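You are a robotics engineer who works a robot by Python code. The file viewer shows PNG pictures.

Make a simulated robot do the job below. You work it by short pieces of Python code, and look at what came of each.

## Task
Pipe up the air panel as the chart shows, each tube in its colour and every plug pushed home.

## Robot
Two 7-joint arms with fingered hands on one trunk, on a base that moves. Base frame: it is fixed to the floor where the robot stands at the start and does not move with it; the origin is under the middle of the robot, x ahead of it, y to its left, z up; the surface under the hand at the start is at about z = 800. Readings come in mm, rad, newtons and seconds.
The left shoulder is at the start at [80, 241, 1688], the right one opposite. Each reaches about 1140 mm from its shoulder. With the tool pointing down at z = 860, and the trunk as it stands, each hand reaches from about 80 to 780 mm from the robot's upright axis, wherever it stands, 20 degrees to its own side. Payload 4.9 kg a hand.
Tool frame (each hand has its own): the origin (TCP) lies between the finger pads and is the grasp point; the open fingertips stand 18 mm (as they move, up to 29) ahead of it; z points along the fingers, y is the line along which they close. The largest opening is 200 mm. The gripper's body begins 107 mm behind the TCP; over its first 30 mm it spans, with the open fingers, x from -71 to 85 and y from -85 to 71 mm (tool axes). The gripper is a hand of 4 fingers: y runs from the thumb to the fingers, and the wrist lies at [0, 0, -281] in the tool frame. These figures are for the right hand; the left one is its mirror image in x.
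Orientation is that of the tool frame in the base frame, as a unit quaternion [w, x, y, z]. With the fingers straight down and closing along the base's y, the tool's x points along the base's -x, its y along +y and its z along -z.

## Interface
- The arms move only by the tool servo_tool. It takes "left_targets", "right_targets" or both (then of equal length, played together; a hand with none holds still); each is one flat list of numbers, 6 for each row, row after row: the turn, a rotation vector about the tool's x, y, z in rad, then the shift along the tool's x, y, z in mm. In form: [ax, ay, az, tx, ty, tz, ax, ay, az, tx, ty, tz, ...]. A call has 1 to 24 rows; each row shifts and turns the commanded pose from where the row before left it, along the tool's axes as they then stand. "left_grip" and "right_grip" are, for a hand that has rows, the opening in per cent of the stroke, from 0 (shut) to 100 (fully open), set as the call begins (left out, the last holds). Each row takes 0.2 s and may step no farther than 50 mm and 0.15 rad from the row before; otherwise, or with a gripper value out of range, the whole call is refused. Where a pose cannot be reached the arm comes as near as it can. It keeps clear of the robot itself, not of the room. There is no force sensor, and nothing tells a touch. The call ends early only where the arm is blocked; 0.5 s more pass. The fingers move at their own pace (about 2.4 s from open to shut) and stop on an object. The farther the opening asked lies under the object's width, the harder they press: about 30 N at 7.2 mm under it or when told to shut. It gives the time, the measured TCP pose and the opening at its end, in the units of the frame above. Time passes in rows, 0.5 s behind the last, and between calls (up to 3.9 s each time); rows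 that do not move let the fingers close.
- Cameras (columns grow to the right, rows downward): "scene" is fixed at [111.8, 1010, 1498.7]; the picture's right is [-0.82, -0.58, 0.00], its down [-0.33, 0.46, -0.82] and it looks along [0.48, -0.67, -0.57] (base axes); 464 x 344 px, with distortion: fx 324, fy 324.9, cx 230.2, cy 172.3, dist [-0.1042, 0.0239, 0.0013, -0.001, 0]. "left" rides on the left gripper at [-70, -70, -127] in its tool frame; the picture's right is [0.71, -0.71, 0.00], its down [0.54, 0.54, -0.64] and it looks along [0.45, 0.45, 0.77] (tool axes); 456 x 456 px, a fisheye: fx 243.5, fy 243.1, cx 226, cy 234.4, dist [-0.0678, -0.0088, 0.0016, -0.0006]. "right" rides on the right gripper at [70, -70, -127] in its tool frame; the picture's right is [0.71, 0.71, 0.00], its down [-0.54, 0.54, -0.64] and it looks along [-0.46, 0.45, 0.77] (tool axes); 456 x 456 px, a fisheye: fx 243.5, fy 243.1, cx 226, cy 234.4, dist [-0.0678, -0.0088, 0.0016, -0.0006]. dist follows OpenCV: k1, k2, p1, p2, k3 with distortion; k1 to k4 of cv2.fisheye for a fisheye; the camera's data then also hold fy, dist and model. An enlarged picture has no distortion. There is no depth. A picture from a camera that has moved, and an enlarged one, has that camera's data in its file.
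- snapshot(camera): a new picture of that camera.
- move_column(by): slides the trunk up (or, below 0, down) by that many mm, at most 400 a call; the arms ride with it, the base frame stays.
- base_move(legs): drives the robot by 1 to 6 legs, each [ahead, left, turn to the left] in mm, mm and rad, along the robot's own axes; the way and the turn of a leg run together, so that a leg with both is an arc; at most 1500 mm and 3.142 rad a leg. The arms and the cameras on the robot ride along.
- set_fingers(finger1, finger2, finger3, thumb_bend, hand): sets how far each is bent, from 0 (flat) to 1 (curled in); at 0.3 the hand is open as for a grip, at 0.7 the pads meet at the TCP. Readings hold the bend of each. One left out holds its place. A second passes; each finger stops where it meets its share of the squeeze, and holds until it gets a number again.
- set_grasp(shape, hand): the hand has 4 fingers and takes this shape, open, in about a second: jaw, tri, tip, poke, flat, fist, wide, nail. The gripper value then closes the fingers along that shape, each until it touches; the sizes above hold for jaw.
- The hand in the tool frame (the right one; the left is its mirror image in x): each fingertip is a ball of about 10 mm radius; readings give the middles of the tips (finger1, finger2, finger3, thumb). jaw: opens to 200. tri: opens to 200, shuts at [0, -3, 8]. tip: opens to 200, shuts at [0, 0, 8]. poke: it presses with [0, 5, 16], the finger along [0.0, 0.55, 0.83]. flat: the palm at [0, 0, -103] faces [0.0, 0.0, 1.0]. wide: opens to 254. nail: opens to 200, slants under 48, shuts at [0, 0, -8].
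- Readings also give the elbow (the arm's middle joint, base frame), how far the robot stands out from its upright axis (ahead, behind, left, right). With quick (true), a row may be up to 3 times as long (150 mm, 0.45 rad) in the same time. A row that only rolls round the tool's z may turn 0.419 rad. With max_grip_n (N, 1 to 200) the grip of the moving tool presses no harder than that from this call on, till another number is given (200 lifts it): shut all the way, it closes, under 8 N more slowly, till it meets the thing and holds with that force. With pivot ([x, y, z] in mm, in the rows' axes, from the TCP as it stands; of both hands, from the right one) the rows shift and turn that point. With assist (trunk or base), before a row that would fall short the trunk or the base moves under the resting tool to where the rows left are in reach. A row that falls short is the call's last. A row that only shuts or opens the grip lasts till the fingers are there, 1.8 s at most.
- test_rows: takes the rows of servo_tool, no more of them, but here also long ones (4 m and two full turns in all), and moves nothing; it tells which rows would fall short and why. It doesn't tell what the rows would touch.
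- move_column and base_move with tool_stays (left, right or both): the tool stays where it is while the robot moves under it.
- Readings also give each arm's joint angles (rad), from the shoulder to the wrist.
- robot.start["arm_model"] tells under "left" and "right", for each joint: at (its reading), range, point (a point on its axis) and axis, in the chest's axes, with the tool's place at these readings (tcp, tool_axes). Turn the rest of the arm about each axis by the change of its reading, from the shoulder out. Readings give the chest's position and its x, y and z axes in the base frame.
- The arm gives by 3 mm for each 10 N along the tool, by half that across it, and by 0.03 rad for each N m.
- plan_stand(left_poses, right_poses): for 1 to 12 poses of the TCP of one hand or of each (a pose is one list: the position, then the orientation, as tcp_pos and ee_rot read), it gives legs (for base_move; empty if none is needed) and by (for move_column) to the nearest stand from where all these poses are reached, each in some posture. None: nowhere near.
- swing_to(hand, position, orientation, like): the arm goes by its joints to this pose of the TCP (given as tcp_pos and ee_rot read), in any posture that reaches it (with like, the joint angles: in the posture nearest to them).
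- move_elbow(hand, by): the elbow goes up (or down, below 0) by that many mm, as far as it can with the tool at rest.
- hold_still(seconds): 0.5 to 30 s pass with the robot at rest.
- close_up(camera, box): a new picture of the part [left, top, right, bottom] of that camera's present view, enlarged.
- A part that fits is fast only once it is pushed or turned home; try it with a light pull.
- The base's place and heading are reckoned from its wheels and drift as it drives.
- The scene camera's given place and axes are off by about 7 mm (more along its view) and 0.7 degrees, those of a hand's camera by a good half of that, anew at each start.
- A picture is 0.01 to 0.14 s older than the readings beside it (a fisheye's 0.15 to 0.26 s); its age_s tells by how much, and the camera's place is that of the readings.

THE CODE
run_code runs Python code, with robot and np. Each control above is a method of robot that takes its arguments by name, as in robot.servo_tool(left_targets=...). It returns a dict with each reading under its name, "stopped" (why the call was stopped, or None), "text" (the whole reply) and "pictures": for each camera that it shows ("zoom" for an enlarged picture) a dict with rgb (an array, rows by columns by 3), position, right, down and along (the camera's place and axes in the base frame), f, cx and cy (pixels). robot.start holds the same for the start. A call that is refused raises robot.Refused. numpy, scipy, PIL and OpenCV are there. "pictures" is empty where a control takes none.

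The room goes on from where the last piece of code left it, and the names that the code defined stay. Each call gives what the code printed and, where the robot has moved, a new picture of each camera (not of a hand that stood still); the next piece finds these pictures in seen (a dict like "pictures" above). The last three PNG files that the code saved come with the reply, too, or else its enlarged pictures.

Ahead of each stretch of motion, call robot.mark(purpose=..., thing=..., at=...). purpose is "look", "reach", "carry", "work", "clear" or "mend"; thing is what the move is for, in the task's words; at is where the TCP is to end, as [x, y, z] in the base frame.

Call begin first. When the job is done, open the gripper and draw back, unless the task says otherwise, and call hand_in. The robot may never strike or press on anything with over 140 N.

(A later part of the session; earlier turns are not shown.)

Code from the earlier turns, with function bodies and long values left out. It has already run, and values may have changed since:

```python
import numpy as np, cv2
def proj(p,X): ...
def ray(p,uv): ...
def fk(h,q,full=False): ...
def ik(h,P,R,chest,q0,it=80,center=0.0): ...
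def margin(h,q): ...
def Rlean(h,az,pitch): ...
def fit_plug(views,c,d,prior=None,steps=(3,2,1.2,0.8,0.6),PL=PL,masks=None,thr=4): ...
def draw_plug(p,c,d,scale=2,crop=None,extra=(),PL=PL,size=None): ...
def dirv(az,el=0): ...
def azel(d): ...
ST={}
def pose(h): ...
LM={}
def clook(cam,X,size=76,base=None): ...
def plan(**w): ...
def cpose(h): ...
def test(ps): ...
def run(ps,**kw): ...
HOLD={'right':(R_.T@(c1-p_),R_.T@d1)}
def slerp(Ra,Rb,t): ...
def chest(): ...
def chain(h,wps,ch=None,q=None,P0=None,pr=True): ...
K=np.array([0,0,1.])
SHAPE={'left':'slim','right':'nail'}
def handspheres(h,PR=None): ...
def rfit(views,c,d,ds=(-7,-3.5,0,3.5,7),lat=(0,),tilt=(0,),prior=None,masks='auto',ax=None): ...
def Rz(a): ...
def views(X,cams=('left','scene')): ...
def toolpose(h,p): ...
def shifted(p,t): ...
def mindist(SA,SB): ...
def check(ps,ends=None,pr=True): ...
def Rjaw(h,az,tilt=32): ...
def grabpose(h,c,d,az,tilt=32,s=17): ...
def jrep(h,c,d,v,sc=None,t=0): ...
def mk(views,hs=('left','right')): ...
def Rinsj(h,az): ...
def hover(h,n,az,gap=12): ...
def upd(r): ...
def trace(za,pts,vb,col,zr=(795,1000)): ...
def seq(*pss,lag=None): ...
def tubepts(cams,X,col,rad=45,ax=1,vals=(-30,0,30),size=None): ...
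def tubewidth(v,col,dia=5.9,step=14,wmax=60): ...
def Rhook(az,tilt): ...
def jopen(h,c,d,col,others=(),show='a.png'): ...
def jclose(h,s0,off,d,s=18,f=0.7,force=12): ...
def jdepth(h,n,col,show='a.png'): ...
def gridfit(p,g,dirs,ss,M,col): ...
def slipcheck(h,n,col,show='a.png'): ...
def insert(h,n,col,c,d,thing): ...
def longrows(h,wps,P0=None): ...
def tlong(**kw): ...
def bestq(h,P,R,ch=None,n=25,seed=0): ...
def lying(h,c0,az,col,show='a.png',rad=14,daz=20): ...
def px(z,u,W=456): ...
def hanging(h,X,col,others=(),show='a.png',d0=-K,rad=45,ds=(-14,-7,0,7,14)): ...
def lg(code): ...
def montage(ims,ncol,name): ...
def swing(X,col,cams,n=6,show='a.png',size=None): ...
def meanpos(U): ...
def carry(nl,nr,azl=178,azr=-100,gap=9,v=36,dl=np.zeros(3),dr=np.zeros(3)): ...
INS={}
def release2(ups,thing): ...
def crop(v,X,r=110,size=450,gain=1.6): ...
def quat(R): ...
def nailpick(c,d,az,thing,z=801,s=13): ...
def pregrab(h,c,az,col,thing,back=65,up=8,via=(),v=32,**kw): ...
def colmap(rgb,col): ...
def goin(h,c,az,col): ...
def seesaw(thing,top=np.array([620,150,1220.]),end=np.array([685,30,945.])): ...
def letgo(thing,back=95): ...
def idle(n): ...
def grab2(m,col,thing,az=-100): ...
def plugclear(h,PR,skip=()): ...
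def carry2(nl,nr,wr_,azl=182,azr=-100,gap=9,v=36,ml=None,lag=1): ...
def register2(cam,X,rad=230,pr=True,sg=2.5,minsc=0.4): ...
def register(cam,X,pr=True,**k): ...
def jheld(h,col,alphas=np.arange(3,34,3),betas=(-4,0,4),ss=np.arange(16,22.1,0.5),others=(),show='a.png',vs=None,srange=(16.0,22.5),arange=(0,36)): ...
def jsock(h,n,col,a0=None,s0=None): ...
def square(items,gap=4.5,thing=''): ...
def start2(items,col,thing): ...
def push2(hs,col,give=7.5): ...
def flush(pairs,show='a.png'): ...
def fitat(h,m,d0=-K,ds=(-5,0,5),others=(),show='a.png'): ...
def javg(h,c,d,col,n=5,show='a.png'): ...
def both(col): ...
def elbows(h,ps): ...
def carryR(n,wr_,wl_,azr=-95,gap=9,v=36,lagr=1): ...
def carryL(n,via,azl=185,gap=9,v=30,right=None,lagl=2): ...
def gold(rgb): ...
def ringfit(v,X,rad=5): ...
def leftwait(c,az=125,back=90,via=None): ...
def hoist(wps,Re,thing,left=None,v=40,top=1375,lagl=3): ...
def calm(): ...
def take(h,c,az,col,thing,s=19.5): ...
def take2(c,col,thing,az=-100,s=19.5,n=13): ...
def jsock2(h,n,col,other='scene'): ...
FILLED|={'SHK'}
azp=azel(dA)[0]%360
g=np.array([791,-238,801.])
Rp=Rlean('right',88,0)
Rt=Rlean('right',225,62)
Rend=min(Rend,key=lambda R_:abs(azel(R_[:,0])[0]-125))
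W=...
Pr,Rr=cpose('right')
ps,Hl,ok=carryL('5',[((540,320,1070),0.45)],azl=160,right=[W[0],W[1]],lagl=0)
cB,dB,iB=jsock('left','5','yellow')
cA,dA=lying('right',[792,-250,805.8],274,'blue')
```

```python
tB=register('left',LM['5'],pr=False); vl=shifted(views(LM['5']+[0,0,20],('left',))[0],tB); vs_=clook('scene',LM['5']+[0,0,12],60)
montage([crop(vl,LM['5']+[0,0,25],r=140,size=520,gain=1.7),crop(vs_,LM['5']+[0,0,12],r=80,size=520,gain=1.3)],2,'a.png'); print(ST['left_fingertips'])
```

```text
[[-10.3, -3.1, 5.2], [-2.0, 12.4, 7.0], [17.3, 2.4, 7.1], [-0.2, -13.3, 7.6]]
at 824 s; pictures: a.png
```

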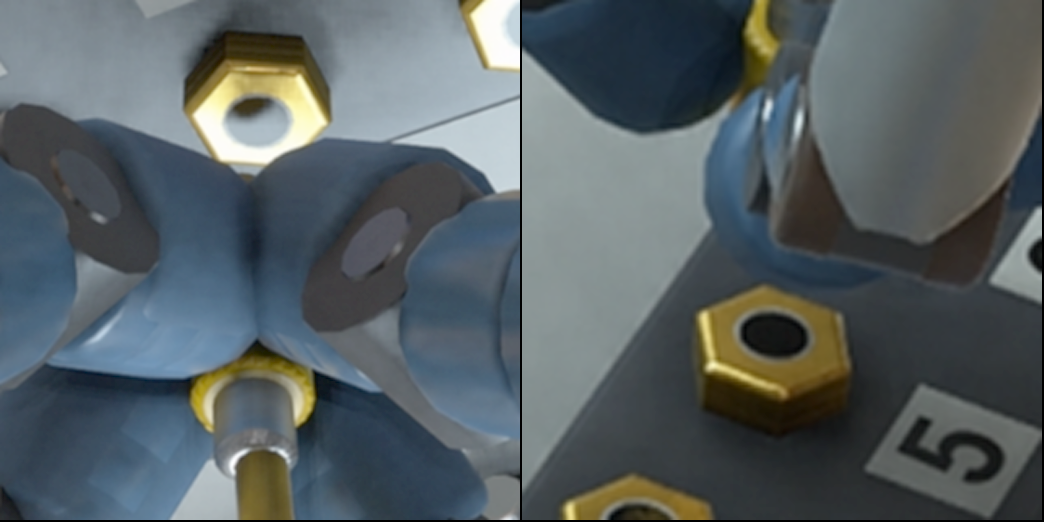

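```python
from scipy.optimize import least_squares
def cropinv(v,X,r,size,u): u0=proj(v,X).round(); return u0+(np.array(u,float)-(size-1)/2)*(2*r/size)
def manfit(h,v,t,rear,wid,colr,apex,c0,d0):
    p_,R_=toolpose(h,shifted(v,-t)); F=np.array(ST[h+'_fingertips']); gt=np.array([(F[0,0]+F[2,0])/2,(F[1,1]+F[3,1])/2,F[:,2].mean()]); g=p_-t+R_@gt
    e1,e2=np.cross(d0,[1,0,0]),None; e1/=np.linalg.norm(e1); e2=np.cross(d0,e1); o=v['position']; f=v['f']
    def un(x): d=d0+x[3]*e1+x[4]*e2; return x[:3],d/np.linalg.norm(d)
    def res(x):
        c,d=un(x); w=(c-o)/np.linalg.norm(c-o); n=d-(d@w)*w; n/=np.linalg.norm(n); rad=n-(n@d)*d; rad/=np.linalg.norm(rad)
        ap=c+12.3*d+3.1*rad
        side=np.cross(d,w); side/=np.linalg.norm(side); wd=np.linalg.norm(proj(v,c-25.5*d+6.72*side)-proj(v,c-25.5*d-6.72*side)); off=(g-c)-((g-c)@d)*d
        return np.r_[(proj(v,c-25.5*d)-rear)/[0.8,2],(wd-wid)/1.0,(proj(v,c-34*d)-colr)/[0.8,2],(proj(v,ap)-apex)/[3,1.2],off/0.7]
    r=least_squares(res,np.r_[c0,0,0]); c,d=un(r.x); J=r.jac; print('res',r.fun.round(1),'sd',np.sqrt(np.diag(np.linalg.inv(J.T@J))).round(2))
    HOLD[h]=jrep(h,c+t,d,shifted(v,-t)); return c,d
Xc=LM['5']+[0,0,25]; ci=lambda u: cropinv(vl,Xc,140,520,u)
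cB,dB=manfit('left',vl,tB,ci((253,397)),124*280/520,ci((257,452)),ci((246,175)),cB,-K)
print('tip-hole',(cB+13*dB-LM['5']).round(1),azel(dB)); montage([draw_plug(vl,cB,dB,3,34,size=520,extra=[LM['5']])],1,'a.png')
```

```text
res [ 0.6  0.1 -1.8 -0.4  0.1 -0.4  0.1  0.8  0.   0.1] sd [0.65 0.44 0.7  0.01 0.01]
left plug [419.8 350.8 867.7] (-32.4, -82.4) None | tool [ 1.5 -1.7 24.9] [-0.08 -0.06  0.99] alpha 5.8 toward -144 | s 16.9 xy [ 2.9 -0.7]
tip-hole [ 2.2 -2.7  9.9] (-32.4, -82.4)
at 824 s; pictures: a.png
```

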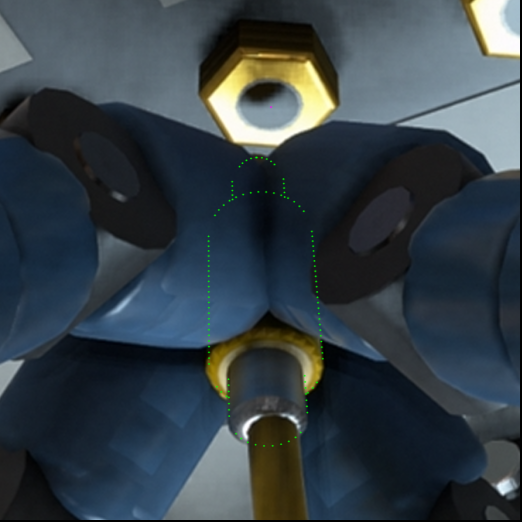

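```python
if start2([('left','5',cB,dB)],'yellow','yellow tube plug into port 5'): push2(('left',),'yellow',give=8)
```

```text
left at [416.2 351.1 878.1] err [-0.9 -2.1  2.4] [ 0. -2. -1.] q [0.784, 1.361, -2.381, 2.204, 0.735, -1.103, 0.602] t 825.6
left no-slip tip-hole [ 1.4  0.4 -4.8] slip 1.5 give 0.1
left at [414.4 353.2 868.7] err [-2.7 -0.   8. ] [ 2. -2. -3.] q [0.784, 1.346, -2.391, 2.185, 0.723, -1.098, 0.599] t 827.2
left gap if no slip 1.6 give 5.7
at 827 s; pictures: scene, left, b.png, a.png
```

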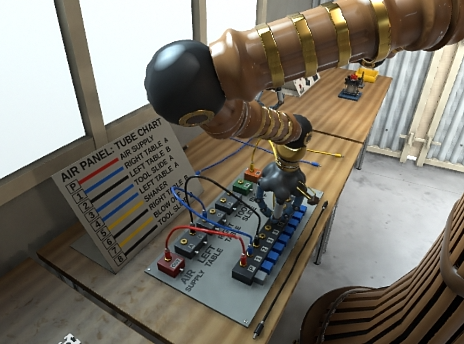

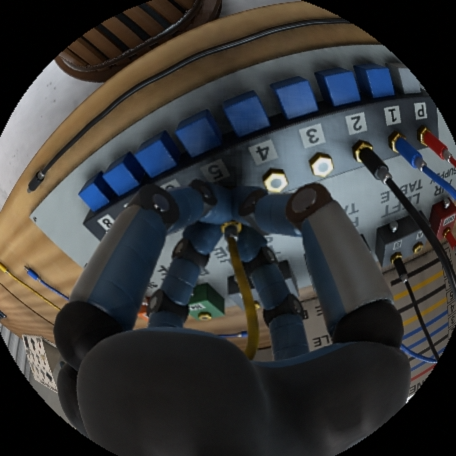

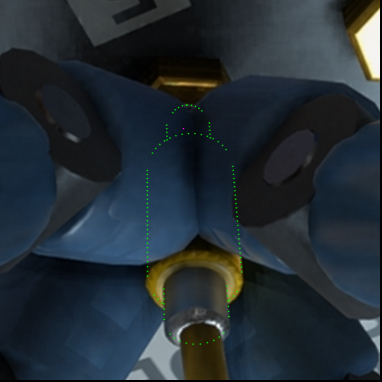

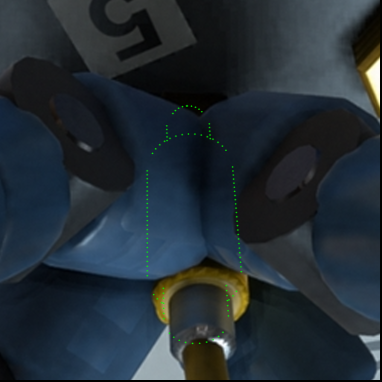

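```python
def gapof(h,n,col,show='a.png'):
    t=register(h,LM[n]); v=views(LM[n]+[0,0,20],(h,))[0]; vv=shifted(v,t); M=mk([vv]); best=None
    for g_ in np.arange(-1,9,1.5):
        c,d,q=fit_plug([vv],LM[n]+g_*K,-K,prior=lambda c,d:np.r_[(c-LM[n])[:2]/0.4,d[:2]/0.02],steps=(1.3,1,0.7),masks=M); sc=gridfit(vv,c-15*d,[d],np.array([15.]),M[0],col)[0][0]
        if best is None or sc>best[0]: best=(sc,c,d)
    sc,c,d=best; print('gap',(c-LM[n]).round(1),azel(d),int(sc)); montage([draw_plug(vv,c,d,3,34,size=400)],1,show); return (c-LM[n])[2]
gapof('left','5','yellow','b.png')
P0,R0=cpose('left'); run(plan(left=[(P0+[1,0,-4.5],R0)],n=3)); print('give',(pose('left')[0]-cpose('left')[0])[2]-INS['left'][4])
gapof('left','5','yellow')
```

```text
reg left [ 0.8 -0.2 -1.3] sd [0.9 0.3 1.2] [('3', 0.61, 0.2), ('4', 0.9, 0.1), ('BLOW', 0.67, 0.8)]
gap [0.1 0.4 4.9] (-114.5, -89.3) 908
left at [414.4 353.2 868.3] err [-3.7 -0.  12.1] [ 2. -2. -1.] q [0.784, 1.344, -2.391, 2.183, 0.724, -1.098, 0.597] t 828.1
give 9.774202799738191
reg left [ 1.4 -0.2  1.3] sd [0.9 0.3 1.1] [('3', 0.85, 0.1), ('4', 0.86, 0.1), ('BLOW', 0.62, 0.3)]
gap [0.  0.5 2. ] (-86.9, -89.7) 967
at 828 s; pictures: scene, b.png, a.png
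```

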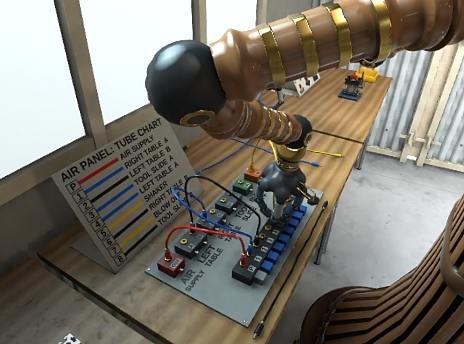

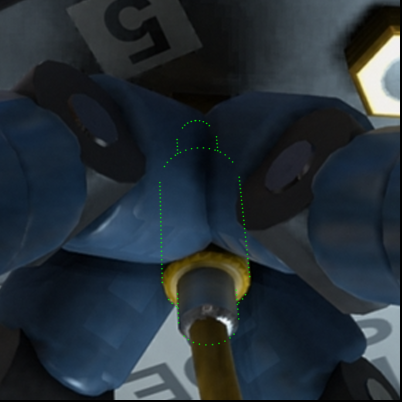

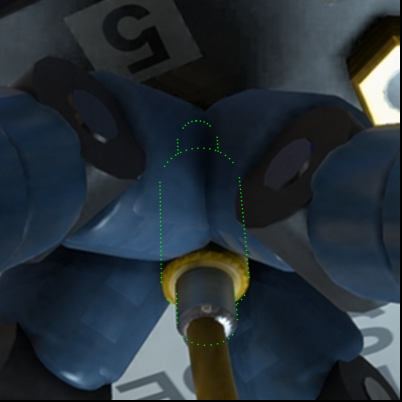

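```python
release2({'left':11},'yellow tube plug in port 5'); flush([('left','5'),('scene','5')])
```

```text
left at [414.9 352.2 869.7] err [-3.2 -1.   2.5] [ 6.  1. -1.] q [0.785, 1.347, -2.388, 2.189, 0.73, -1.101, 0.597] t 828.7
left at [417.1 351.4 867.5] err [-1.  -1.8  0.3] [ 0. -2. -1.] q [0.785, 1.344, -2.389, 2.183, 0.723, -1.098, 0.597] t 829.9
at 830 s; pictures: scene, left, a.png
```

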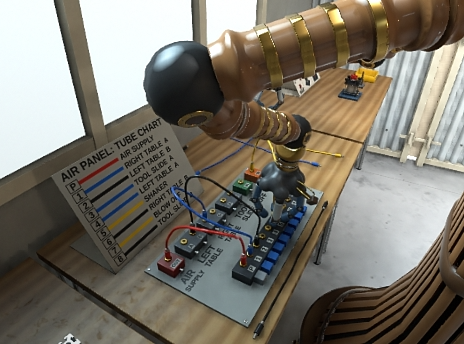

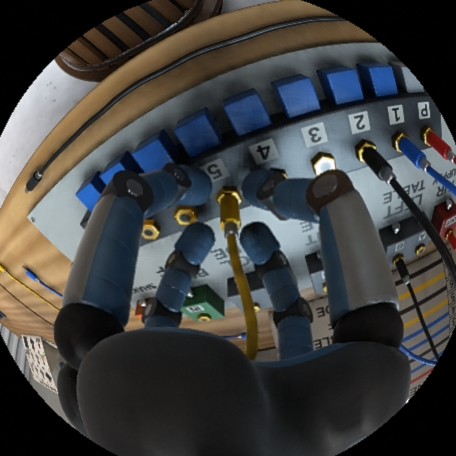

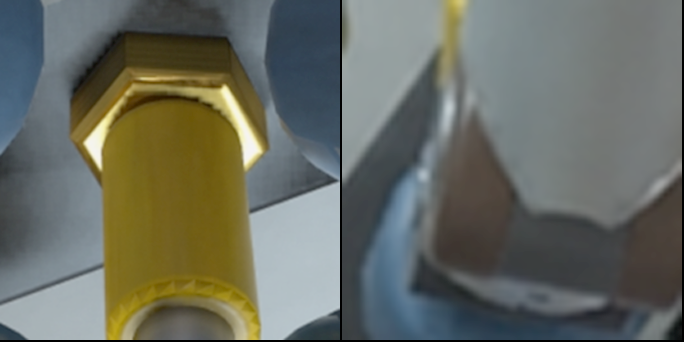

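```python
FILLED|={'5'}
def backoff(h,az,dist=72):
    P,R=cpose(h); e=dirv(az); return [(P+3*e+[0,0,28],R),(P+0.48*dist*e+[0,0,36],R),(P+dist*e+[0,0,42],R)]
def nailpick(c,d,az,thing,z=801,s=13,left=None):
    e_=pose('right')[0]-cpose('right')[0]; g=c-s*d-0.6*e_; g[2]=z-0.5*e_[2]; Rp=Rlean('right',az,0)
    robot.mark(purpose='reach',thing=thing,at=g.tolist())
    ps=plan(right=[(g+[0,0,14],Rp),(g,Rp)],v=20)
    if left: ps=seq(ps,plan(left=left,n=7))
    t=test(ps); assert t.startswith('every'),t; run(ps)
    run(plan(right=[(g,Rp)],n=1),right_grip=0,max_grip_n=5); print(ST['right_fingertips'],ST['right_gripper_width'])
    robot.mark(purpose='carry',thing=thing,at=(g+[0,0,32]).tolist())
    run(plan(right=[(g+[0,0,32],Rp)],n=4,ease=False)); print(ST['right_fingertips'],ST['right_gripper_width'])
    montage([clook('right',pose('right')[0],90)['rgb']],1,'a.png')
cA,dA=lying('right',cA,266.5,'blue',show=None)
nailpick(cA,dA,94,'blue tube plug (port 4 to left table A)',left=backoff('left',165))
```

```text
plug [ 785.3 -251.7  805.8] (-93.3, -0.1) 1.65 (104, 107, 0.12)
right at [ 786.8 -240.1  801.3] err [-0.1 -0.5 -1.5] [10.  2.  2.] q [0.555, 0.888, -1.014, 0.632, 0.763, -1.299, -0.084] t 831.8
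left at [347.7 370.9 909.9] err [-0.8 -1.   0.7] [ 0. -2. -1.] q [0.873, 1.374, -2.454, 2.396, 0.62, -1.199, 0.691] t 831.8
right at [ 787.2 -239.8  801. ] err [ 0.3 -0.2 -1.8] [11.  0.  2.] q [0.555, 0.887, -1.014, 0.634, 0.763, -1.299, -0.084] t 832.7
[[144.0, -0.5, -11.7], [0.0, 16.3, -7.6], [-145.2, -0.5, -12.6], [0.4, -14.9, -7.8]] 13.6
right at [ 785.5 -237.8  829.8] err [-1.4  1.8 -5. ] [1. 1. 2.] q [0.616, 0.871, -1.025, 0.782, 0.73, -1.389, -0.03] t 834.8
[[127.8, 0.4, 1.3], [-0.3, 15.3, -7.8], [-121.3, -0.9, 4.1], [0.4, -13.5, -8.2]] 9.7
at 835 s; pictures: scene, right, left, a.png
```

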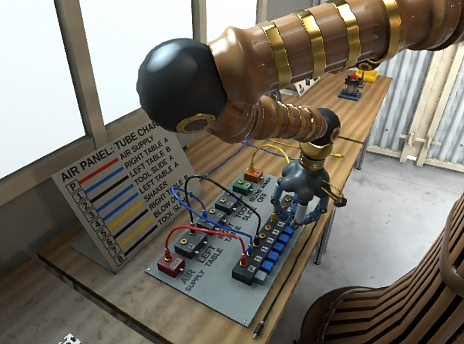

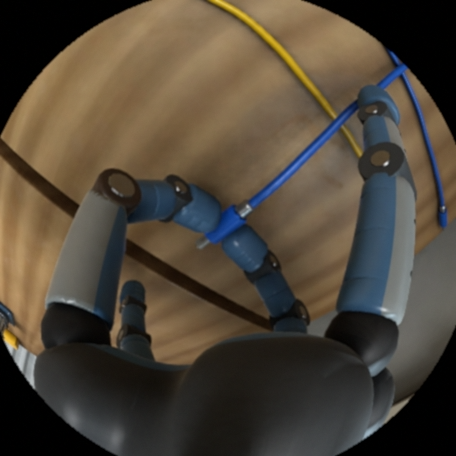

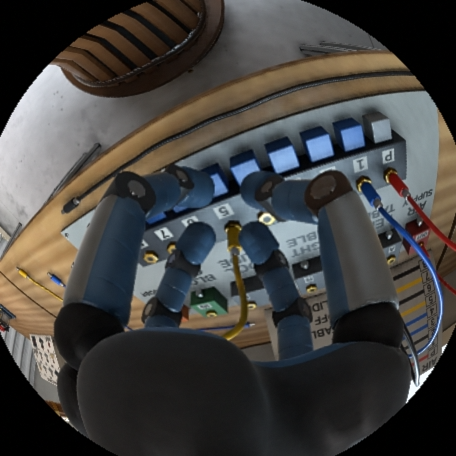

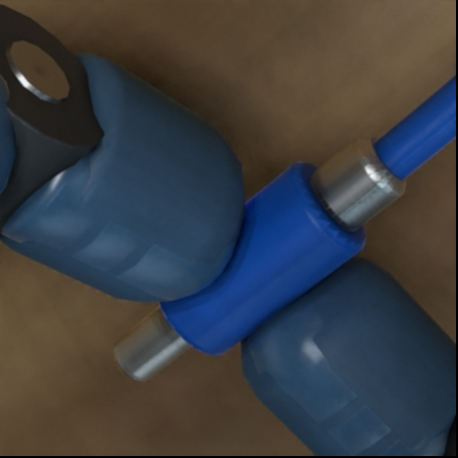

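```python
def hoist2(wps,thing,left=None,v=40,top=1375,lagl=3):
    pr_=plan(right=wps,v=v,wr=0.148); W,Re=wps[-1]
    zs=[z for z in(1310,1316,1320,1323,1326,1328.5,1331,1334,1339,1348,1360,1370) if W[2]<z<top]+[top]
    Pr=np.vstack([pr_['right'][0],[[W[0],W[1],z] for z in zs]]); Rr=np.array(list(pr_['right'][1])+[Re]*len(zs)); full={'right':(Pr,Rr)}
    pl_=plan(left=left,v=34); full=seq(full,pl_,lag=[0,lagl])
    k=min(24,max(len(pr_['right'][0])-1,len(pl_['left'][0])+lagl-1))
    p1={h:(P_[:k+1],R_[:k+1]) for h,(P_,R_) in full.items()}; p2={h:(P_[k:],R_[k:]) for h,(P_,R_) in full.items()}
    t=test(p1); print(k,len(Pr),t); check(full); assert t.startswith('every')
    robot.mark(purpose='carry',thing=thing,at=[float(W[0]),float(W[1]),top])
    run(p1,right_grip=0,max_grip_n=10,left_grip=31)
    if np.linalg.norm(p2['left'][0][-1]-p2['left'][0][0])<0.1: p2.pop('left')
    run(p2); print(ST['right_gripper_width'])
hoist2([(np.array([780,-195,950.]),Rlean('right',112,16)),(np.array([750,-90,1130.]),Rlean('right',165,42)),(np.array([715,18,1305.]),Rlean('right',225,62))],'blue tube',left=leftwait([692,-5,860],az=152,via=[((365,255,950),0.2),((450,115,960),0.6)]))
calm(); cB,dB,m=hanging('left',[692,-5,873],'blue')
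```

```text
19 33 every row is in reach
row, L-R, L-tube, R-tube, chord
0 577 | 1 564 | 2 541 | 3 520 | 4 487 | 5 444 | 6 402 | 7 363 | 8 326 | 9 288 | 10 252 | 11 222 | 12 202 | 13 185 | 14 170 | 15 160 | 16 148 | 17 149 | 18 158 | 19 164 | 20 168 | 21 173 | 22 176 | 23 179 | 24 181 | 25 182 | 26 184 | 27 186 | 28 189 | 29 196 | 30 204 | 31 211 | 32 215
right at [ 715.6   18.6 1302.6] err [ 0.6  0.6 -2.4] [1. 4. 4.] q [1.243, 1.3, -1.529, 2.159, 1.222, -0.679, -1.412] t 839.9
left at [606.7  38.2 898.5] err [-2.1 -1.  -0.3] [ 0. -3.  0.] q [0.248, 1.162, -2.023, 1.723, 0.469, -1.072, 0.635] t 839.9
right at [ 716.    19.  1371.1] err [ 1.   1.  -3.9] [1. 4. 4.] q [1.218, 1.389, -1.415, 2.166, 1.323, -0.731, -1.372] t 843.2
7.9
guess [691.1  -6.7 865.7] fit [683.8  -2.7 857. ] (143.7, -87.4) 21.9
at 851 s; pictures: scene, right, left, a.png
```

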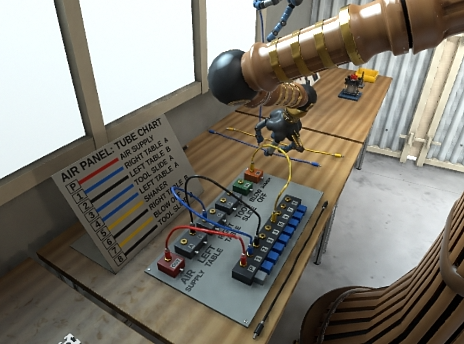

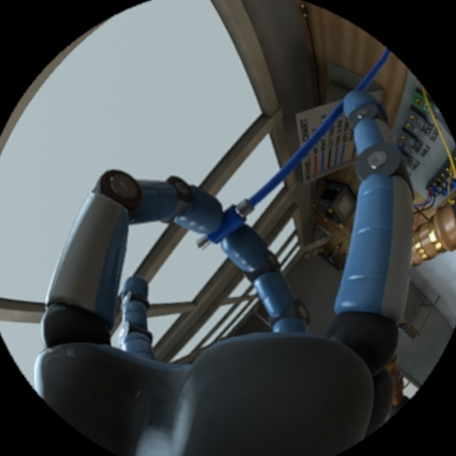

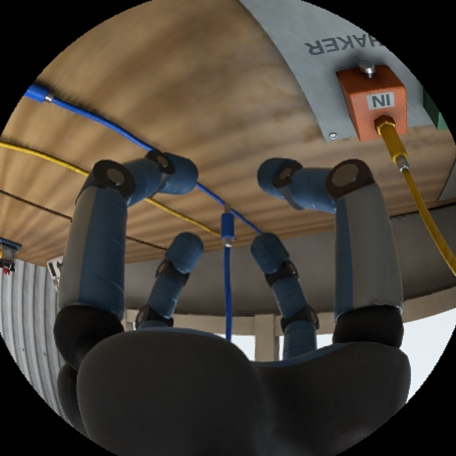

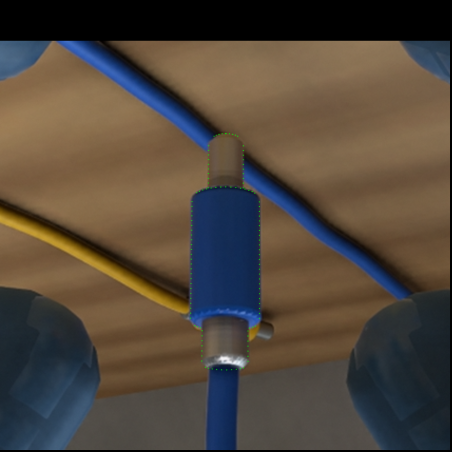

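```python
cB,dB=take('left',cB,152,'blue','lower plug of the blue tube',s=20)
```

```text
left at [681.2   1.4 884.2] err [-0.5  1.2  0. ] [-0. -1.  0.] q [0.122, 1.166, -1.953, 1.45, 0.586, -0.935, 0.515] t 853.0
[[-6.8, -6.0, 25.8], [-6.8, -6.0, 25.7]]
s 19.8 off [0.9 1.7 1.2] alpha 33.4
left at [681.6  -1.4 884.3] err [-1.2 -0.6 -0. ] [ 0. -3.  0.] q [0.117, 1.164, -1.951, 1.443, 0.588, -0.934, 0.511] t 853.6
left at [681.8  -0.7 884.4] err [-1.   0.1  0.1] [ 0. -3.  0.] q [0.119, 1.164, -1.951, 1.443, 0.588, -0.934, 0.513] t 855.4
[[-13.1, -0.2, 7.1], [0.4, 14.8, 7.2], [13.9, 0.0, 7.7], [0.1, -13.0, 6.9]] 10.8
[(1337, 15, 20.4), (1330, 16, 20.3), (1330, 15, 20.5), (1251, 15, 20.2), (1237, 15, 20.2), (1210, 15, 20.1), (376, 3, 19.5)]
left plug [690.2  -6.5 858.3] (-26.5, -73.4) 1337 | tool [-3.9 -3.1 26.9] [-0.18 -0.19  0.96] alpha 15.5 toward -134 | s 19.6 xy [-0.3  0.7]
at 857 s; pictures: scene, left, b.png, a.png
```

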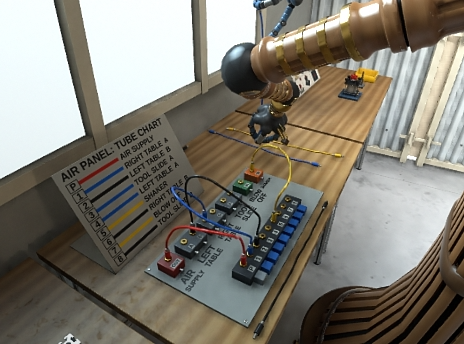

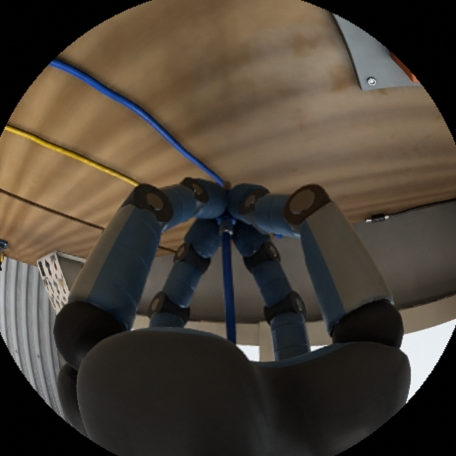

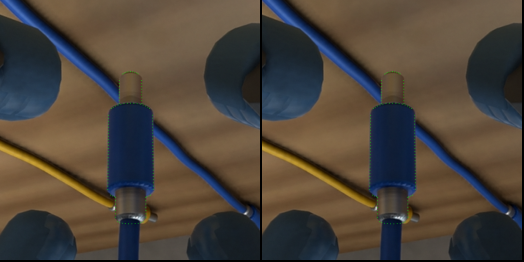

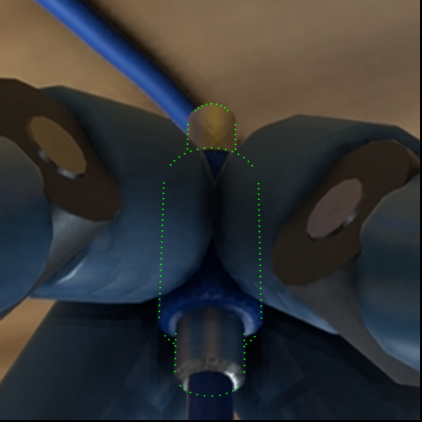

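```python
def seesaw(thing,top=np.array([620,140,1220.]),end=np.array([600,-20,942.]),Rr2=None,bow=(25,-110,0)):
    Pr,Rr=cpose('right'); Pl,Rl=cpose('left'); Rr2=Rjaw('right',-100,28) if Rr2 is None else Rr2; Rt=Rjaw('left',132,48)
    mr=(Pr+end)/2+bow
    pr_=plan(right=[(mr,slerp(Rr,Rr2,0.5)),(end,Rr2)],v=36,wr=0.148); n=len(pr_['right'][0])-1
    ml=0.5*Pl+0.5*top+[10,0,0]; ml[2]=1070
    pl_=plan(left=[(ml,slerp(Rl,Rt,0.45)),(top,Rt)],n=n-2)
    ps=seq(pr_,pl_,lag=[0,2]); t=test(ps); print(n,t); check(ps); D=[int(np.linalg.norm(a-b)) for a,b in zip(ps['left'][0],ps['right'][0])]; print(D)
    assert t.startswith('every') and max(D[1:])<=D[0]+1
    return ps
ps=seesaw('blue tube',end=np.array([555,-25,942.]),Rr2=Rend,bow=(25,-150,0))
```

```text
17 every row is in reach
row, L-R, L-tube, R-tube, chord
0 161 | 1 155 | 2 150 | 3 150 | 4 135 | 5 126 | 6 128 | 7 137 | 8 141 | 9 135 | 10 130 | 11 129 | 12 139 | 13 152 | 14 166 | 15 183 | 16 192 | 17 198
[492, 476, 451, 415, 372, 334, 301, 273, 250, 233, 224, 223, 231, 245, 266, 292, 316, 329]
at 857 s; pictures: scene
```

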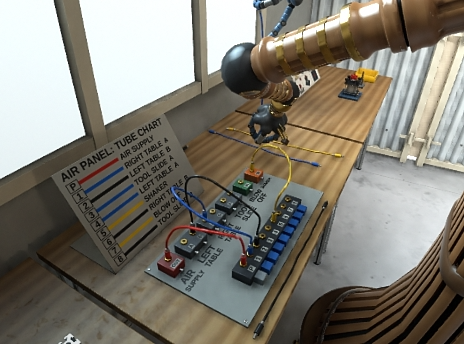

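```python
ps=seesaw('blue tube',end=np.array([555,-22,955.]),Rr2=Rend,bow=(25,-150,0))
robot.mark(purpose='carry',thing='blue tube',at=[620,140,1220]); run(ps); print(ST['right_gripper_width'],ST['left_gripper_width'])
```

```text
17 every row is in reach
row, L-R, L-tube, R-tube, chord
0 161 | 1 156 | 2 150 | 3 151 | 4 136 | 5 127 | 6 128 | 7 136 | 8 141 | 9 136 | 10 130 | 11 128 | 12 136 | 13 146 | 14 159 | 15 177 | 16 183 | 17 189
[492, 477, 452, 417, 375, 337, 304, 276, 253, 235, 224, 221, 226, 239, 258, 282, 304, 317]
right at [555.7 -19.7 950.8] err [ 0.7  2.3 -4.2] [-1.  5.  2.] q [1.29, 1.066, -1.908, 1.95, 1.292, -1.094, 0.073] t 860.9
left at [ 619.4  137.9 1219.7] err [-0.6 -2.1 -0.3] [ 2.  2. -0.] q [0.721, 1.634, -1.819, 2.278, 0.702, -0.805, 0.326] t 860.9
0.0 10.7
at 861 s; pictures: scene, right, left
```

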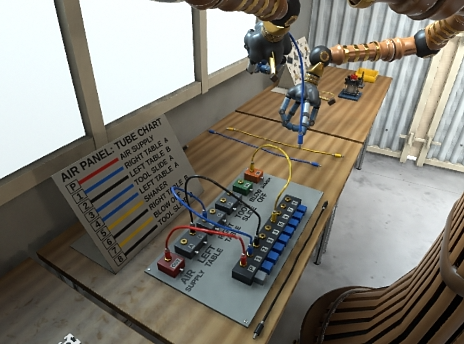

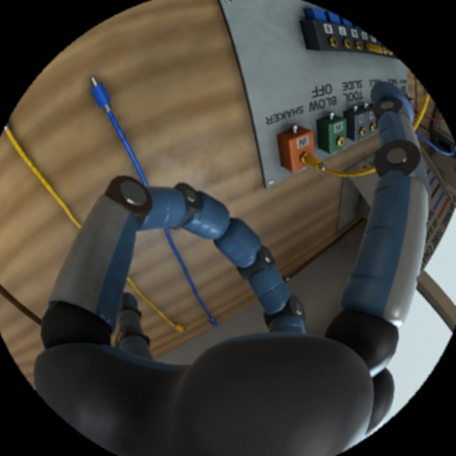

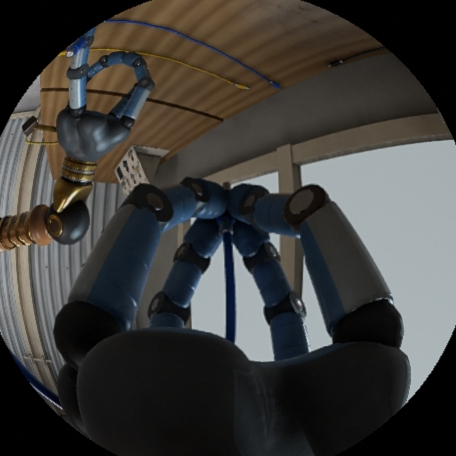

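```python
calm()
z1=robot.close_up(camera='scene',box=[225,0,345,160])['pictures']['zoom']; z2=robot.close_up(camera='left',box=[40,5,140,105])['pictures']['zoom']; z3=robot.snapshot(camera='right')['pictures']['right']
montage([cv2.resize(z1['rgb'],None,fx=1.3,fy=1.3),z2['rgb'],z3['rgb']],3,'a.png')
p_,R_=pose('right'); print([(p_+R_@np.array(t)).round() for t in ST['right_fingertips']])
```

```text
[array([ 475.,   78., 1002.]), array([562., -20., 960.]), array([ 635., -123.,  909.]), array([550., -27., 956.])]
at 871 s; pictures: a.png
```

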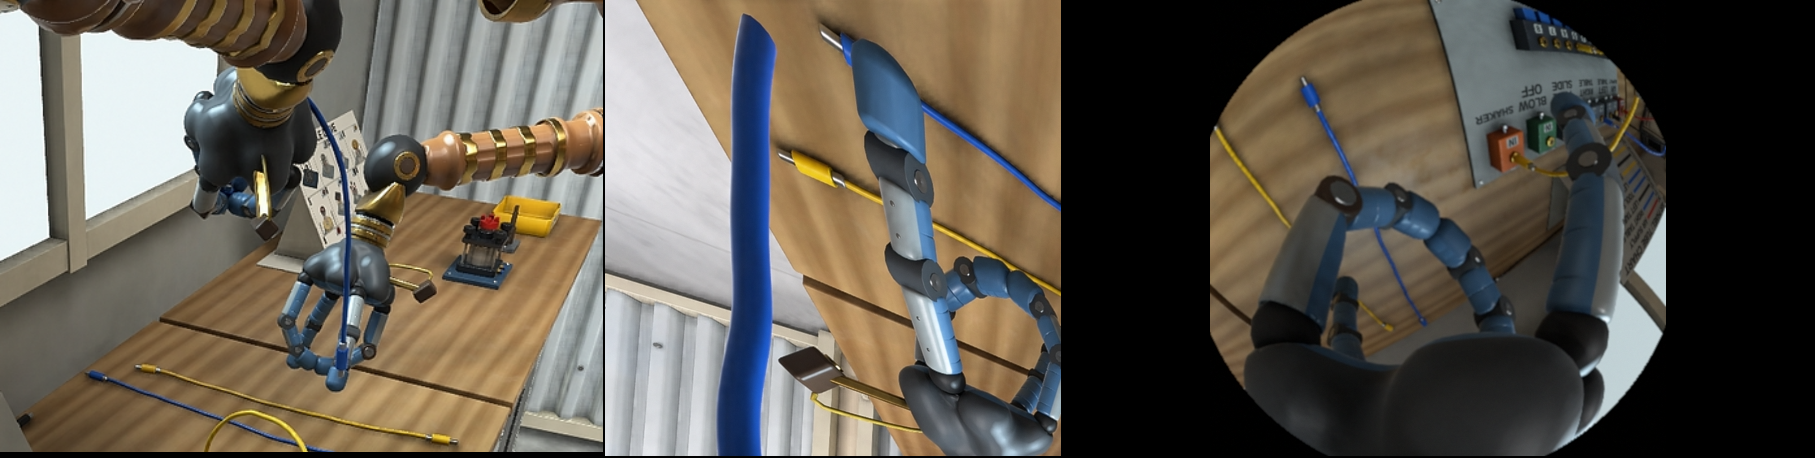

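```python
u=(342/1.3,358/1.3); w=ray(z1,u); o=z1['position']
ol=z2['position']; n_=np.cross(ray(z2,(752-606,60)),ray(z2,(745-606,420))); t_=((ol-o)@n_)/(w@n_); m=o+t_*w; print(m.round())
v=clook('scene',m,50); c,d,sc=rfit([v],m+13*-K,-K,ds=(-10,0,10),masks=None); print(c.round(),azel(d),sc); montage([draw_plug(v,c,d,3,45,size=400)],1,'a.png')
for az in(-100,-120,-140):
    G,Rg,e=grabpose('right',m-13*K,-K,az,s=20); print(az,mindist(handspheres('left'),handspheres('right',(G,Rg)))[0]); r=tlong(right=[(G+90*e,Rg),(G,Rg)])
```

```text
[ 465.  114. 1038.]
[ 453.  141. 1047.] (-111.2, -81.4) 17.2
-100 45.6
every row is in reach
right fingertips at the last pose, as now bent (base frame): [[370.0, 60.0, 1000.0], [457.0, 111.0, 1060.0], [555.0, 167.0, 1087.0], [466.0, 101.0, 1053.0]]
-120 59.7
every row is in reach
right fingertips at the last pose, as now bent (base frame): [[357.0, 95.0, 1000.0], [456.0, 114.0, 1060.0], [568.0, 133.0, 1087.0], [461.0, 101.0, 1053.0]]
-140 80.5
right hand would fall short: row 1, 2 (row 1: joint 4 at its end (1 is at the shoulder); short by 32.0 mm and 0.14 rad; another posture of the arm reaches the last pose; with assist the robot looks for a place from which the rows are in reach)
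right fingertips at the last pose, as now bent (base frame): [[357.0, 132.0, 1000.0], [456.0, 116.0, 1060.0], [568.0, 96.0, 1087.0], [457.0, 103.0, 1053.0]]
at 871 s; pictures: scene, a.png
```

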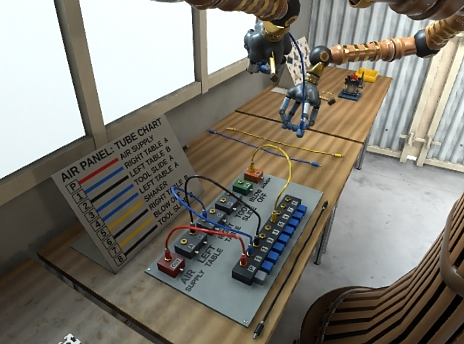

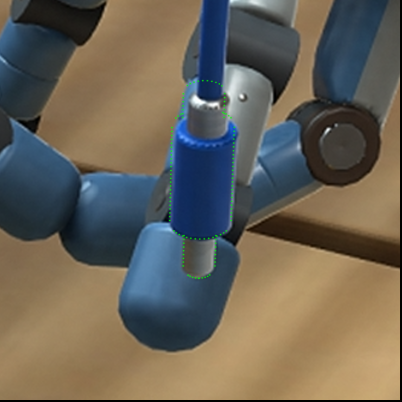

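```python
c0=np.array([461,123,1030.]); G,Rg,e=grabpose('right',c0,-K,-100,s=20); Pr,Rr=cpose('right')
ps=plan(right=[(np.array([500,-25,1005.]),slerp(Rr,Rg,0.5)),(G+90*e,Rg)],v=20,wr=0.148); t=test(ps); print(len(ps['right'][0]),t); check(ps); assert t.startswith('every')
robot.mark(purpose='reach',thing='hanging plug of the blue tube',at=G.tolist())
upd(robot.set_grasp(shape='jaw',hand='right')); SHAPE['right']='jaw'
run(ps,right_grip=31)
cA,dA,m=hanging('right',c0+13*K,'blue',others=('scene',))
```

```text
13 every row is in reach
row, L-R, L-tube, R-tube, chord
0 189 | 1 186 | 2 182 | 3 180 | 4 180 | 5 181 | 6 181 | 7 181 | 8 179 | 9 151 | 10 123 | 11 101 | 12 91
right at [ 442.9   31.6 1054.2] err [-1.7  1.4 -2.6] [ 5.  4. -0.] q [1.365, 1.3, -2.014, 2.368, 1.265, -0.942, -1.166] t 875.3
tri [ 458.9  140.9 1041.9] [2.0, 2.0]
guess [ 458.9  140.9 1041.9] fit [ 457.2  124.8 1034. ] (-108.3, -76.4) 21.8
at 878 s; pictures: scene, right, a.png
```

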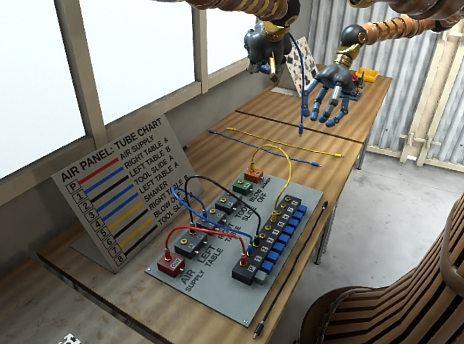

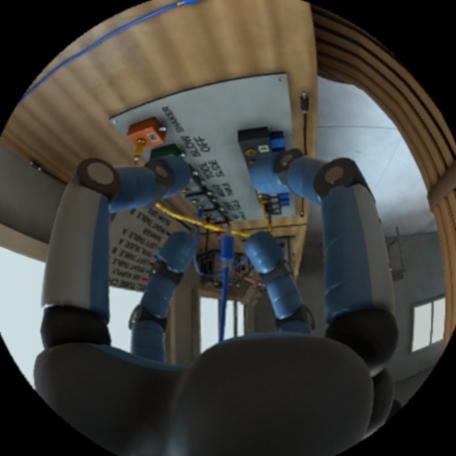

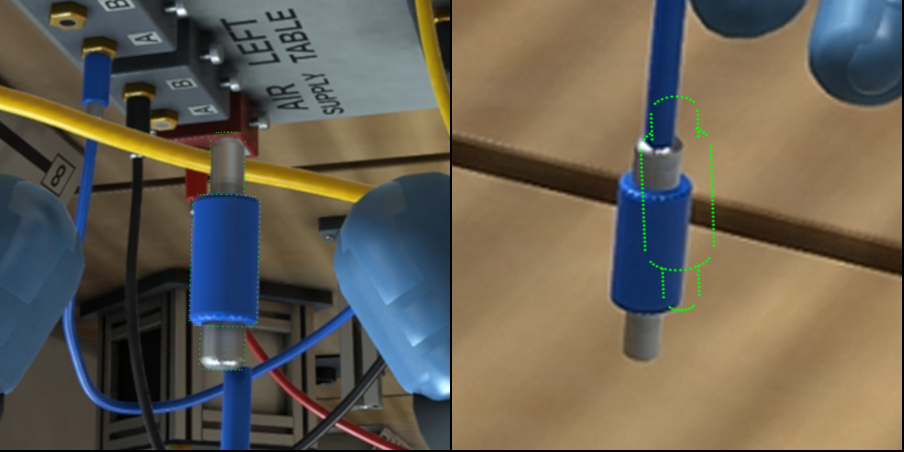

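```python
d0=dirv(-108)*np.sin(np.radians(9))-K*np.cos(np.radians(9)); c0=np.array([457.5,128,1033.])
G,Rg,e=grabpose('right',c0,d0,-100,s=20); G=G-(pose('right')[0]-cpose('right')[0])*0.8
ps=plan(right=[(G+35*e,Rg),(G,Rg)],v=18); t=test(ps); print(t); check(ps); assert t.startswith('every'); run(ps)
calm(); cA,dA,s0,off=javg('right',c0,d0,'blue')
```

```text
every row is in reach
row, L-R, L-tube, R-tube, chord
0 134 | 1 124 | 2 108 | 3 94 | 4 79 | 5 63 | 6 49 | 7 44
right at [ 458.2  128.4 1060.2] err [-1.3  1.7 -2. ] [-1.  2. -1.] q [0.986, 1.258, -1.895, 2.337, 1.138, -1.162, -0.775] t 880.3
[[2.9, -0.1, 30.7], [2.9, -0.1, 30.7]]
s 21.7 off [-3.4  5.8  2.8] alpha 23.6
at 880 s; pictures: scene, right, a.png
```

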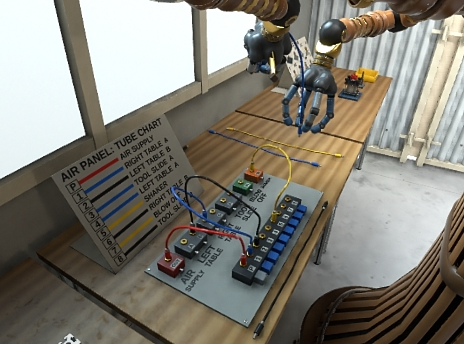

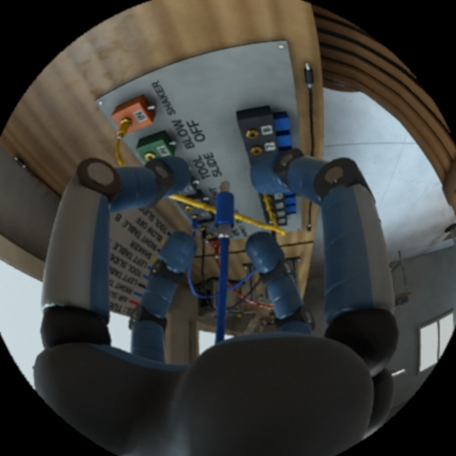

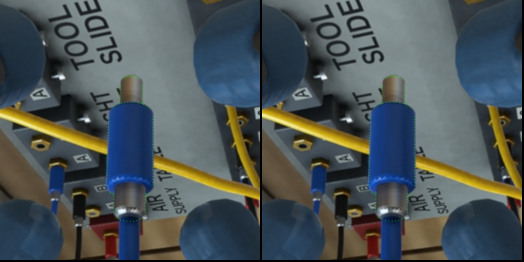

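```python
jclose('right',s0,off,dA,s=19,f=0.9)
def both(col,ar=(8,36),al=(3,30)):
    c3=jheld('right',col,arange=ar,show=None); c4=jheld('left',col,show=None,arange=al)
    vr=views(pose('right')[0]+12*pose('right')[1][:,2],('right',))[0]; vl=views(pose('left')[0]+12*pose('left')[1][:,2],('left',))[0]
    montage([draw_plug(vl,*c4,3,30,size=380),draw_plug(vr,*c3,3,30,size=380)],2,'a.png')
both('blue')
for az in(-165,-170,-175,-180): print(az,plugclear('right',hover('right','4',az,-13)),end=' | ')
for az in(0,10,20,30): print(az,plugclear('left',hover('left','LTA',az,-13)),end=' | ')
```

```text
right at [ 458.5  136.5 1057.5] err [-0.5  3.2 -2. ] [-1.  2. -1.] q [0.969, 1.25, -1.895, 2.332, 1.127, -1.166, -0.763] t 881.2
right at [ 458.6  136.4 1057.5] err [-0.4  3.1 -2. ] [1. 0. 1.] q [0.97, 1.25, -1.897, 2.332, 1.126, -1.164, -0.763] t 882.2
[[11.5, 0.0, 2.2], [4.1, 15.8, 5.2], [-15.9, -4.0, 5.6], [0.0, -12.3, 4.5]] 21.8
[(774, 26, 20.0), (770, 25, 20.3), (764, 26, 20.2), (756, 26, 20.1), (657, 21, 22.4), (638, 21, 22.5), (155, 30, 22.5)]
right plug [ 458.6  137.3 1035.9] (-91.1, -87.0) 774 | tool [ 5.3 -7.  22.4] [ 0.29 -0.33  0.9 ] alpha 26.0 toward -49 | s 16.0 xy [ 0.7 -1.8]
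[(1301, 15, 19.5), (1270, 15, 19.7), (1235, 15, 19.8), (1211, 14, 19.8), (1189, 14, 20.0), (1168, 14, 19.5), (1149, 14, 19.5)]
left plug [ 630.7  127.  1199.3] (-47.1, -56.9) 1301 | tool [-3.7 -2.8 26.3] [-0.17 -0.18  0.97] alpha 14.6 toward -133 | s 18.9 xy [-0.4  0.7]
-165 2.4 | -170 0.5 | -175 -1.1 | -180 -2.2 | 0 9.1 | 10 8.0 | 20 4.9 | 30 3.2 |
at 882 s; pictures: scene, right, a.png
```

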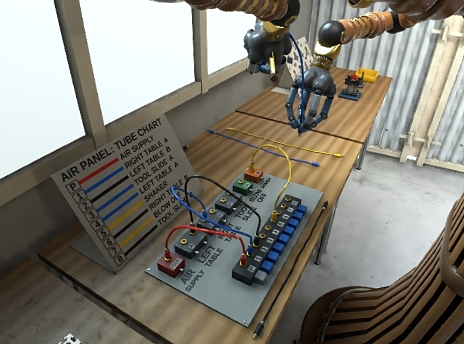

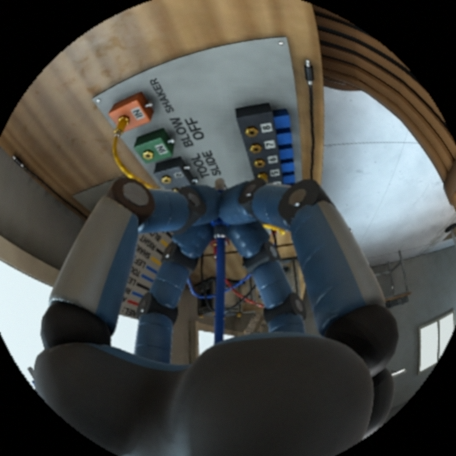

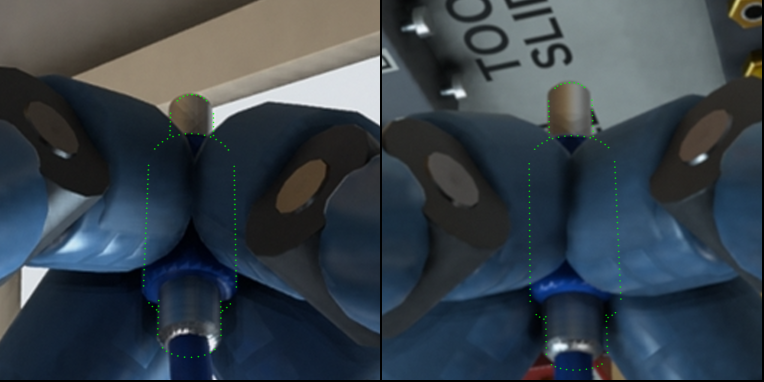

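```python
Pl,Rl=cpose('left'); Pr,Rr=cpose('right'); Hr,RHr=hover('right','4',-163,9)
bumps=[np.array(b,float) for b in([0,60,-150],[60,0,-150])]; print([(Pl+Rl@b).round() for b in bumps])
pl_=plan(left=[(np.array([570,320,1200.]),Rjaw('left',100,42)),(np.array([505,480,1175.]),Rjaw('left',62,38))],n=16)
pr_=plan(right=[(np.array([415,240,1060.]),slerp(Rr,RHr,0.45)),(np.array([398,385,1010.]),RHr)],n=16)
ps=seq(pl_,pr_); print(test(ps)); check(ps); print(elbows('left',ps))
print([int(np.linalg.norm(a+Ra@bumps[0]-b)) for a,Ra,b in zip(*ps['left'],ps['right'][0])])
```

```text
[array([ 533.,  173., 1352.]), array([ 596.,  230., 1352.])]
every row is in reach
row, L-R, L-tube, R-tube, chord
0 40 | 1 51 | 2 71 | 3 91 | 4 105 | 5 112 | 6 118 | 7 123 | 8 127 | 9 131 | 10 134 | 11 132 | 12 128 | 13 123 | 14 118 | 15 113 | 16 110
(array([ 0.9 ,  2.15, -2.46,  1.91, -0.15,  0.91,  0.09]), array([ 331.,  719., 1712.]))
[304, 305, 308, 312, 316, 320, 324, 327, 330, 333, 338, 343, 349, 354, 359, 363, 364]
at 882 s; pictures: scene
```

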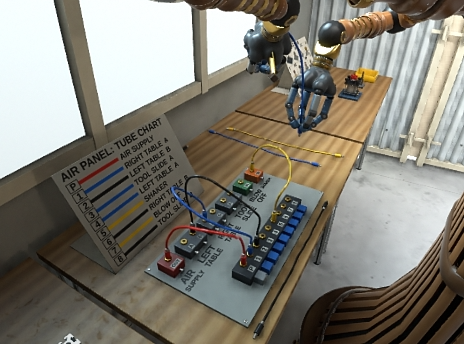

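```python
pl_=plan(left=[(np.array([575,310,1160.]),Rjaw('left',95,32)),(np.array([500,480,1118.]),Rjaw('left',42,20))],n=18)
pr_=plan(right=[(np.array([420,235,1062.]),slerp(Rr,RHr,0.45)),(np.array([400,385,1035.]),RHr)],n=18)
ps=seq(pl_,pr_); print(test(ps)); check(ps); print(elbows('left',ps))
print([int(np.linalg.norm(a+Ra@bumps[0]-b)) for a,Ra,b in zip(*ps['left'],ps['right'][0])])
HL,RHL=hover('left','LTA',12,9)
r=tlong(left=[(np.array([575,310,1160.]),Rjaw('left',95,32)),(np.array([500,480,1118.]),Rjaw('left',42,20)),(np.array([490,470,1160.]),Rjaw('left',42,25)),(np.array([590,570,1050.]),RHL),(HL,RHL),(HL-[0,0,22],RHL),(HL+[55,10,20],RHL),(HL+[55,0,200],RHL),(np.array([560,250,1100.]),Rjaw('left',110,30))])
```

```text
every row is in reach
row, L-R, L-tube, R-tube, chord
0 40 | 1 50 | 2 69 | 3 86 | 4 90 | 5 95 | 6 100 | 7 106 | 8 110 | 9 114 | 10 118 | 11 117 | 12 114 | 13 111 | 14 104 | 15 96 | 16 88 | 17 82 | 18 78
(array([ 0.75,  2.16, -2.49,  2.02, -0.59,  0.7 ,  0.23]), array([ 368.,  677., 1716.]))
[304, 301, 299, 297, 296, 296, 295, 295, 294, 293, 291, 290, 290, 289, 288, 287, 286, 285, 285]
left hand would fall short: row 4, 5, 6, 7, 8 (row 4: joint 7 at its end (1 is at the shoulder); short by 15.0 mm and 0.052 rad; another posture of the arm reaches the last pose; with assist the robot looks for a place from which the rows are in reach)
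left fingertips at the last pose, as now bent (base frame): [[548.0, 251.0, 1089.0], [553.0, 233.0, 1098.0], [572.0, 241.0, 1099.0], [566.0, 257.0, 1089.0]]
at 882 s; pictures: scene
```

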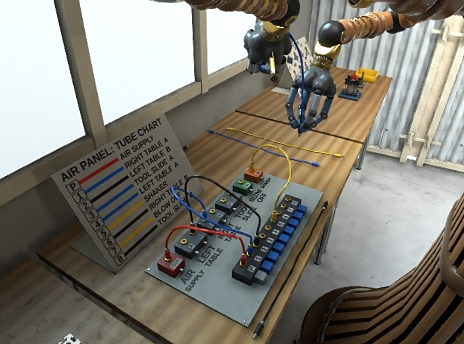

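```python
def sweep(h,P,R,seeds):
    out=[]
    for q0 in seeds:
        q,e1,e2=ik(h,np.array(P,float),R,chest(),np.array(q0,float),it=150,center=0.0)
        if e1<1 and e2<0.01: out.append((round(float(margin(h,q)),2),q.round(2).tolist(),(fk(h,q,True)[2][3]+chest()).round().tolist()))
    return out
seeds=[[1.0,j2,j3,2,0.8,-1.2,-2] for j2,j3 in((0.6,-1.2),(1.0,-1.6),(1.4,-1.9),(1.8,-2.2))]+[[0.9,2.1,-2.4,1.9,-0.5,0.7,0]]
for az in(12,22):
    HL,RHL=hover('left','LTA',az,9); print(az); [print('  ',o) for o in sweep('left',HL,RHL,seeds)]
print('hold'); [print('  ',o) for o in sweep('left',[500,480,1118],Rjaw('left',42,20),seeds)]
print(ST['left_joint angles'],ST['left_elbow'])
```

```text
12
   (0.0, [0.69, 1.66, -2.57, 1.51, -1.05, 0.79, -0.14], [429.0, 697.0, 1500.0])
22
   (0.0, [0.71, 1.66, -2.57, 1.51, -1.01, 0.77, -0.02], [423.0, 704.0, 1500.0])
hold
   (0.01, [1.19, 0.96, -1.39, 2.02, 1.44, -1.99, -2.37], [245.0, 759.0, 1243.0])
   (0.34, [1.21, 1.27, -1.62, 2.02, 1.63, -1.67, -2.36], [257.0, 814.0, 1357.0])
   (0.55, [1.18, 1.51, -1.79, 2.02, 1.77, -1.41, -2.39], [276.0, 826.0, 1456.0])
   (0.43, [1.11, 1.73, -1.96, 2.02, 1.94, -1.16, -2.47], [300.0, 810.0, 1550.0])
   (0.0, [0.76, 2.16, -2.49, 2.02, -0.6, 0.7, 0.23], [367.0, 679.0, 1716.0])
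[0.721, 1.634, -1.819, 2.278, 0.702, -0.803, 0.326] [430.6, 696.0, 1510.3]
at 882 s; pictures: none, as the robot has not moved
```

```python
seeds=[[1.0,j2,j3,1.6,1.5,-1.3,q7] for j2,j3 in((1.0,-1.6),(1.4,-1.9),(1.7,-2.1)) for q7 in(-2.3,-1)]
for az in(25,35,45,60,70,80,95,110):
    HL,RHL=hover('left','LTA',az,9); o=sorted(sweep('left',HL,RHL,seeds),key=lambda t:-t[0]); print(az,plugclear('left',hover('left','LTA',az,-13)),(HL+RHL@[-70,-70,-127]).round(),o[:1])
vb=clook('scene',np.array([520,580,940.]),130); va=clook('right',np.array([520,580,960.]),110); montage([vb['rgb'],va['rgb']],2,'a.png')
```

```text
25 3.9 [693. 628. 991.] [(0.03, [1.04, 1.29, -2.02, 1.51, 1.52, -1.27, -2.97], [316.0, 777.0, 1353.0])]
35 3.0 [682. 648. 991.] [(0.18, [1.07, 1.28, -2.01, 1.52, 1.52, -1.25, -2.83], [305.0, 783.0, 1348.0])]
45 3.6 [667. 665. 991.] [(0.33, [1.1, 1.27, -2.0, 1.53, 1.52, -1.23, -2.68], [292.0, 789.0, 1343.0])]
60 5.9 [641. 686. 991.] [(0.56, [1.15, 1.25, -1.99, 1.56, 1.5, -1.19, -2.44], [272.0, 798.0, 1336.0])]
70 8.5 [620. 696. 991.] [(0.62, [1.25, 1.1, -1.85, 1.59, 1.34, -1.32, -2.3], [232.0, 789.0, 1279.0])]
80 11.2 [599. 702. 991.] [(0.59, [1.28, 1.09, -1.85, 1.62, 1.32, -1.29, -2.13], [218.0, 793.0, 1275.0])]
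95 13.3 [565. 704. 991.] [(0.57, [1.27, 1.22, -1.99, 1.67, 1.39, -1.08, -1.82], [226.0, 814.0, 1323.0])]
110 10.1 [532. 697. 991.] [(0.55, [1.32, 1.2, -2.0, 1.72, 1.31, -1.05, -1.52], [208.0, 819.0, 1317.0])]
at 882 s; pictures: a.png
```

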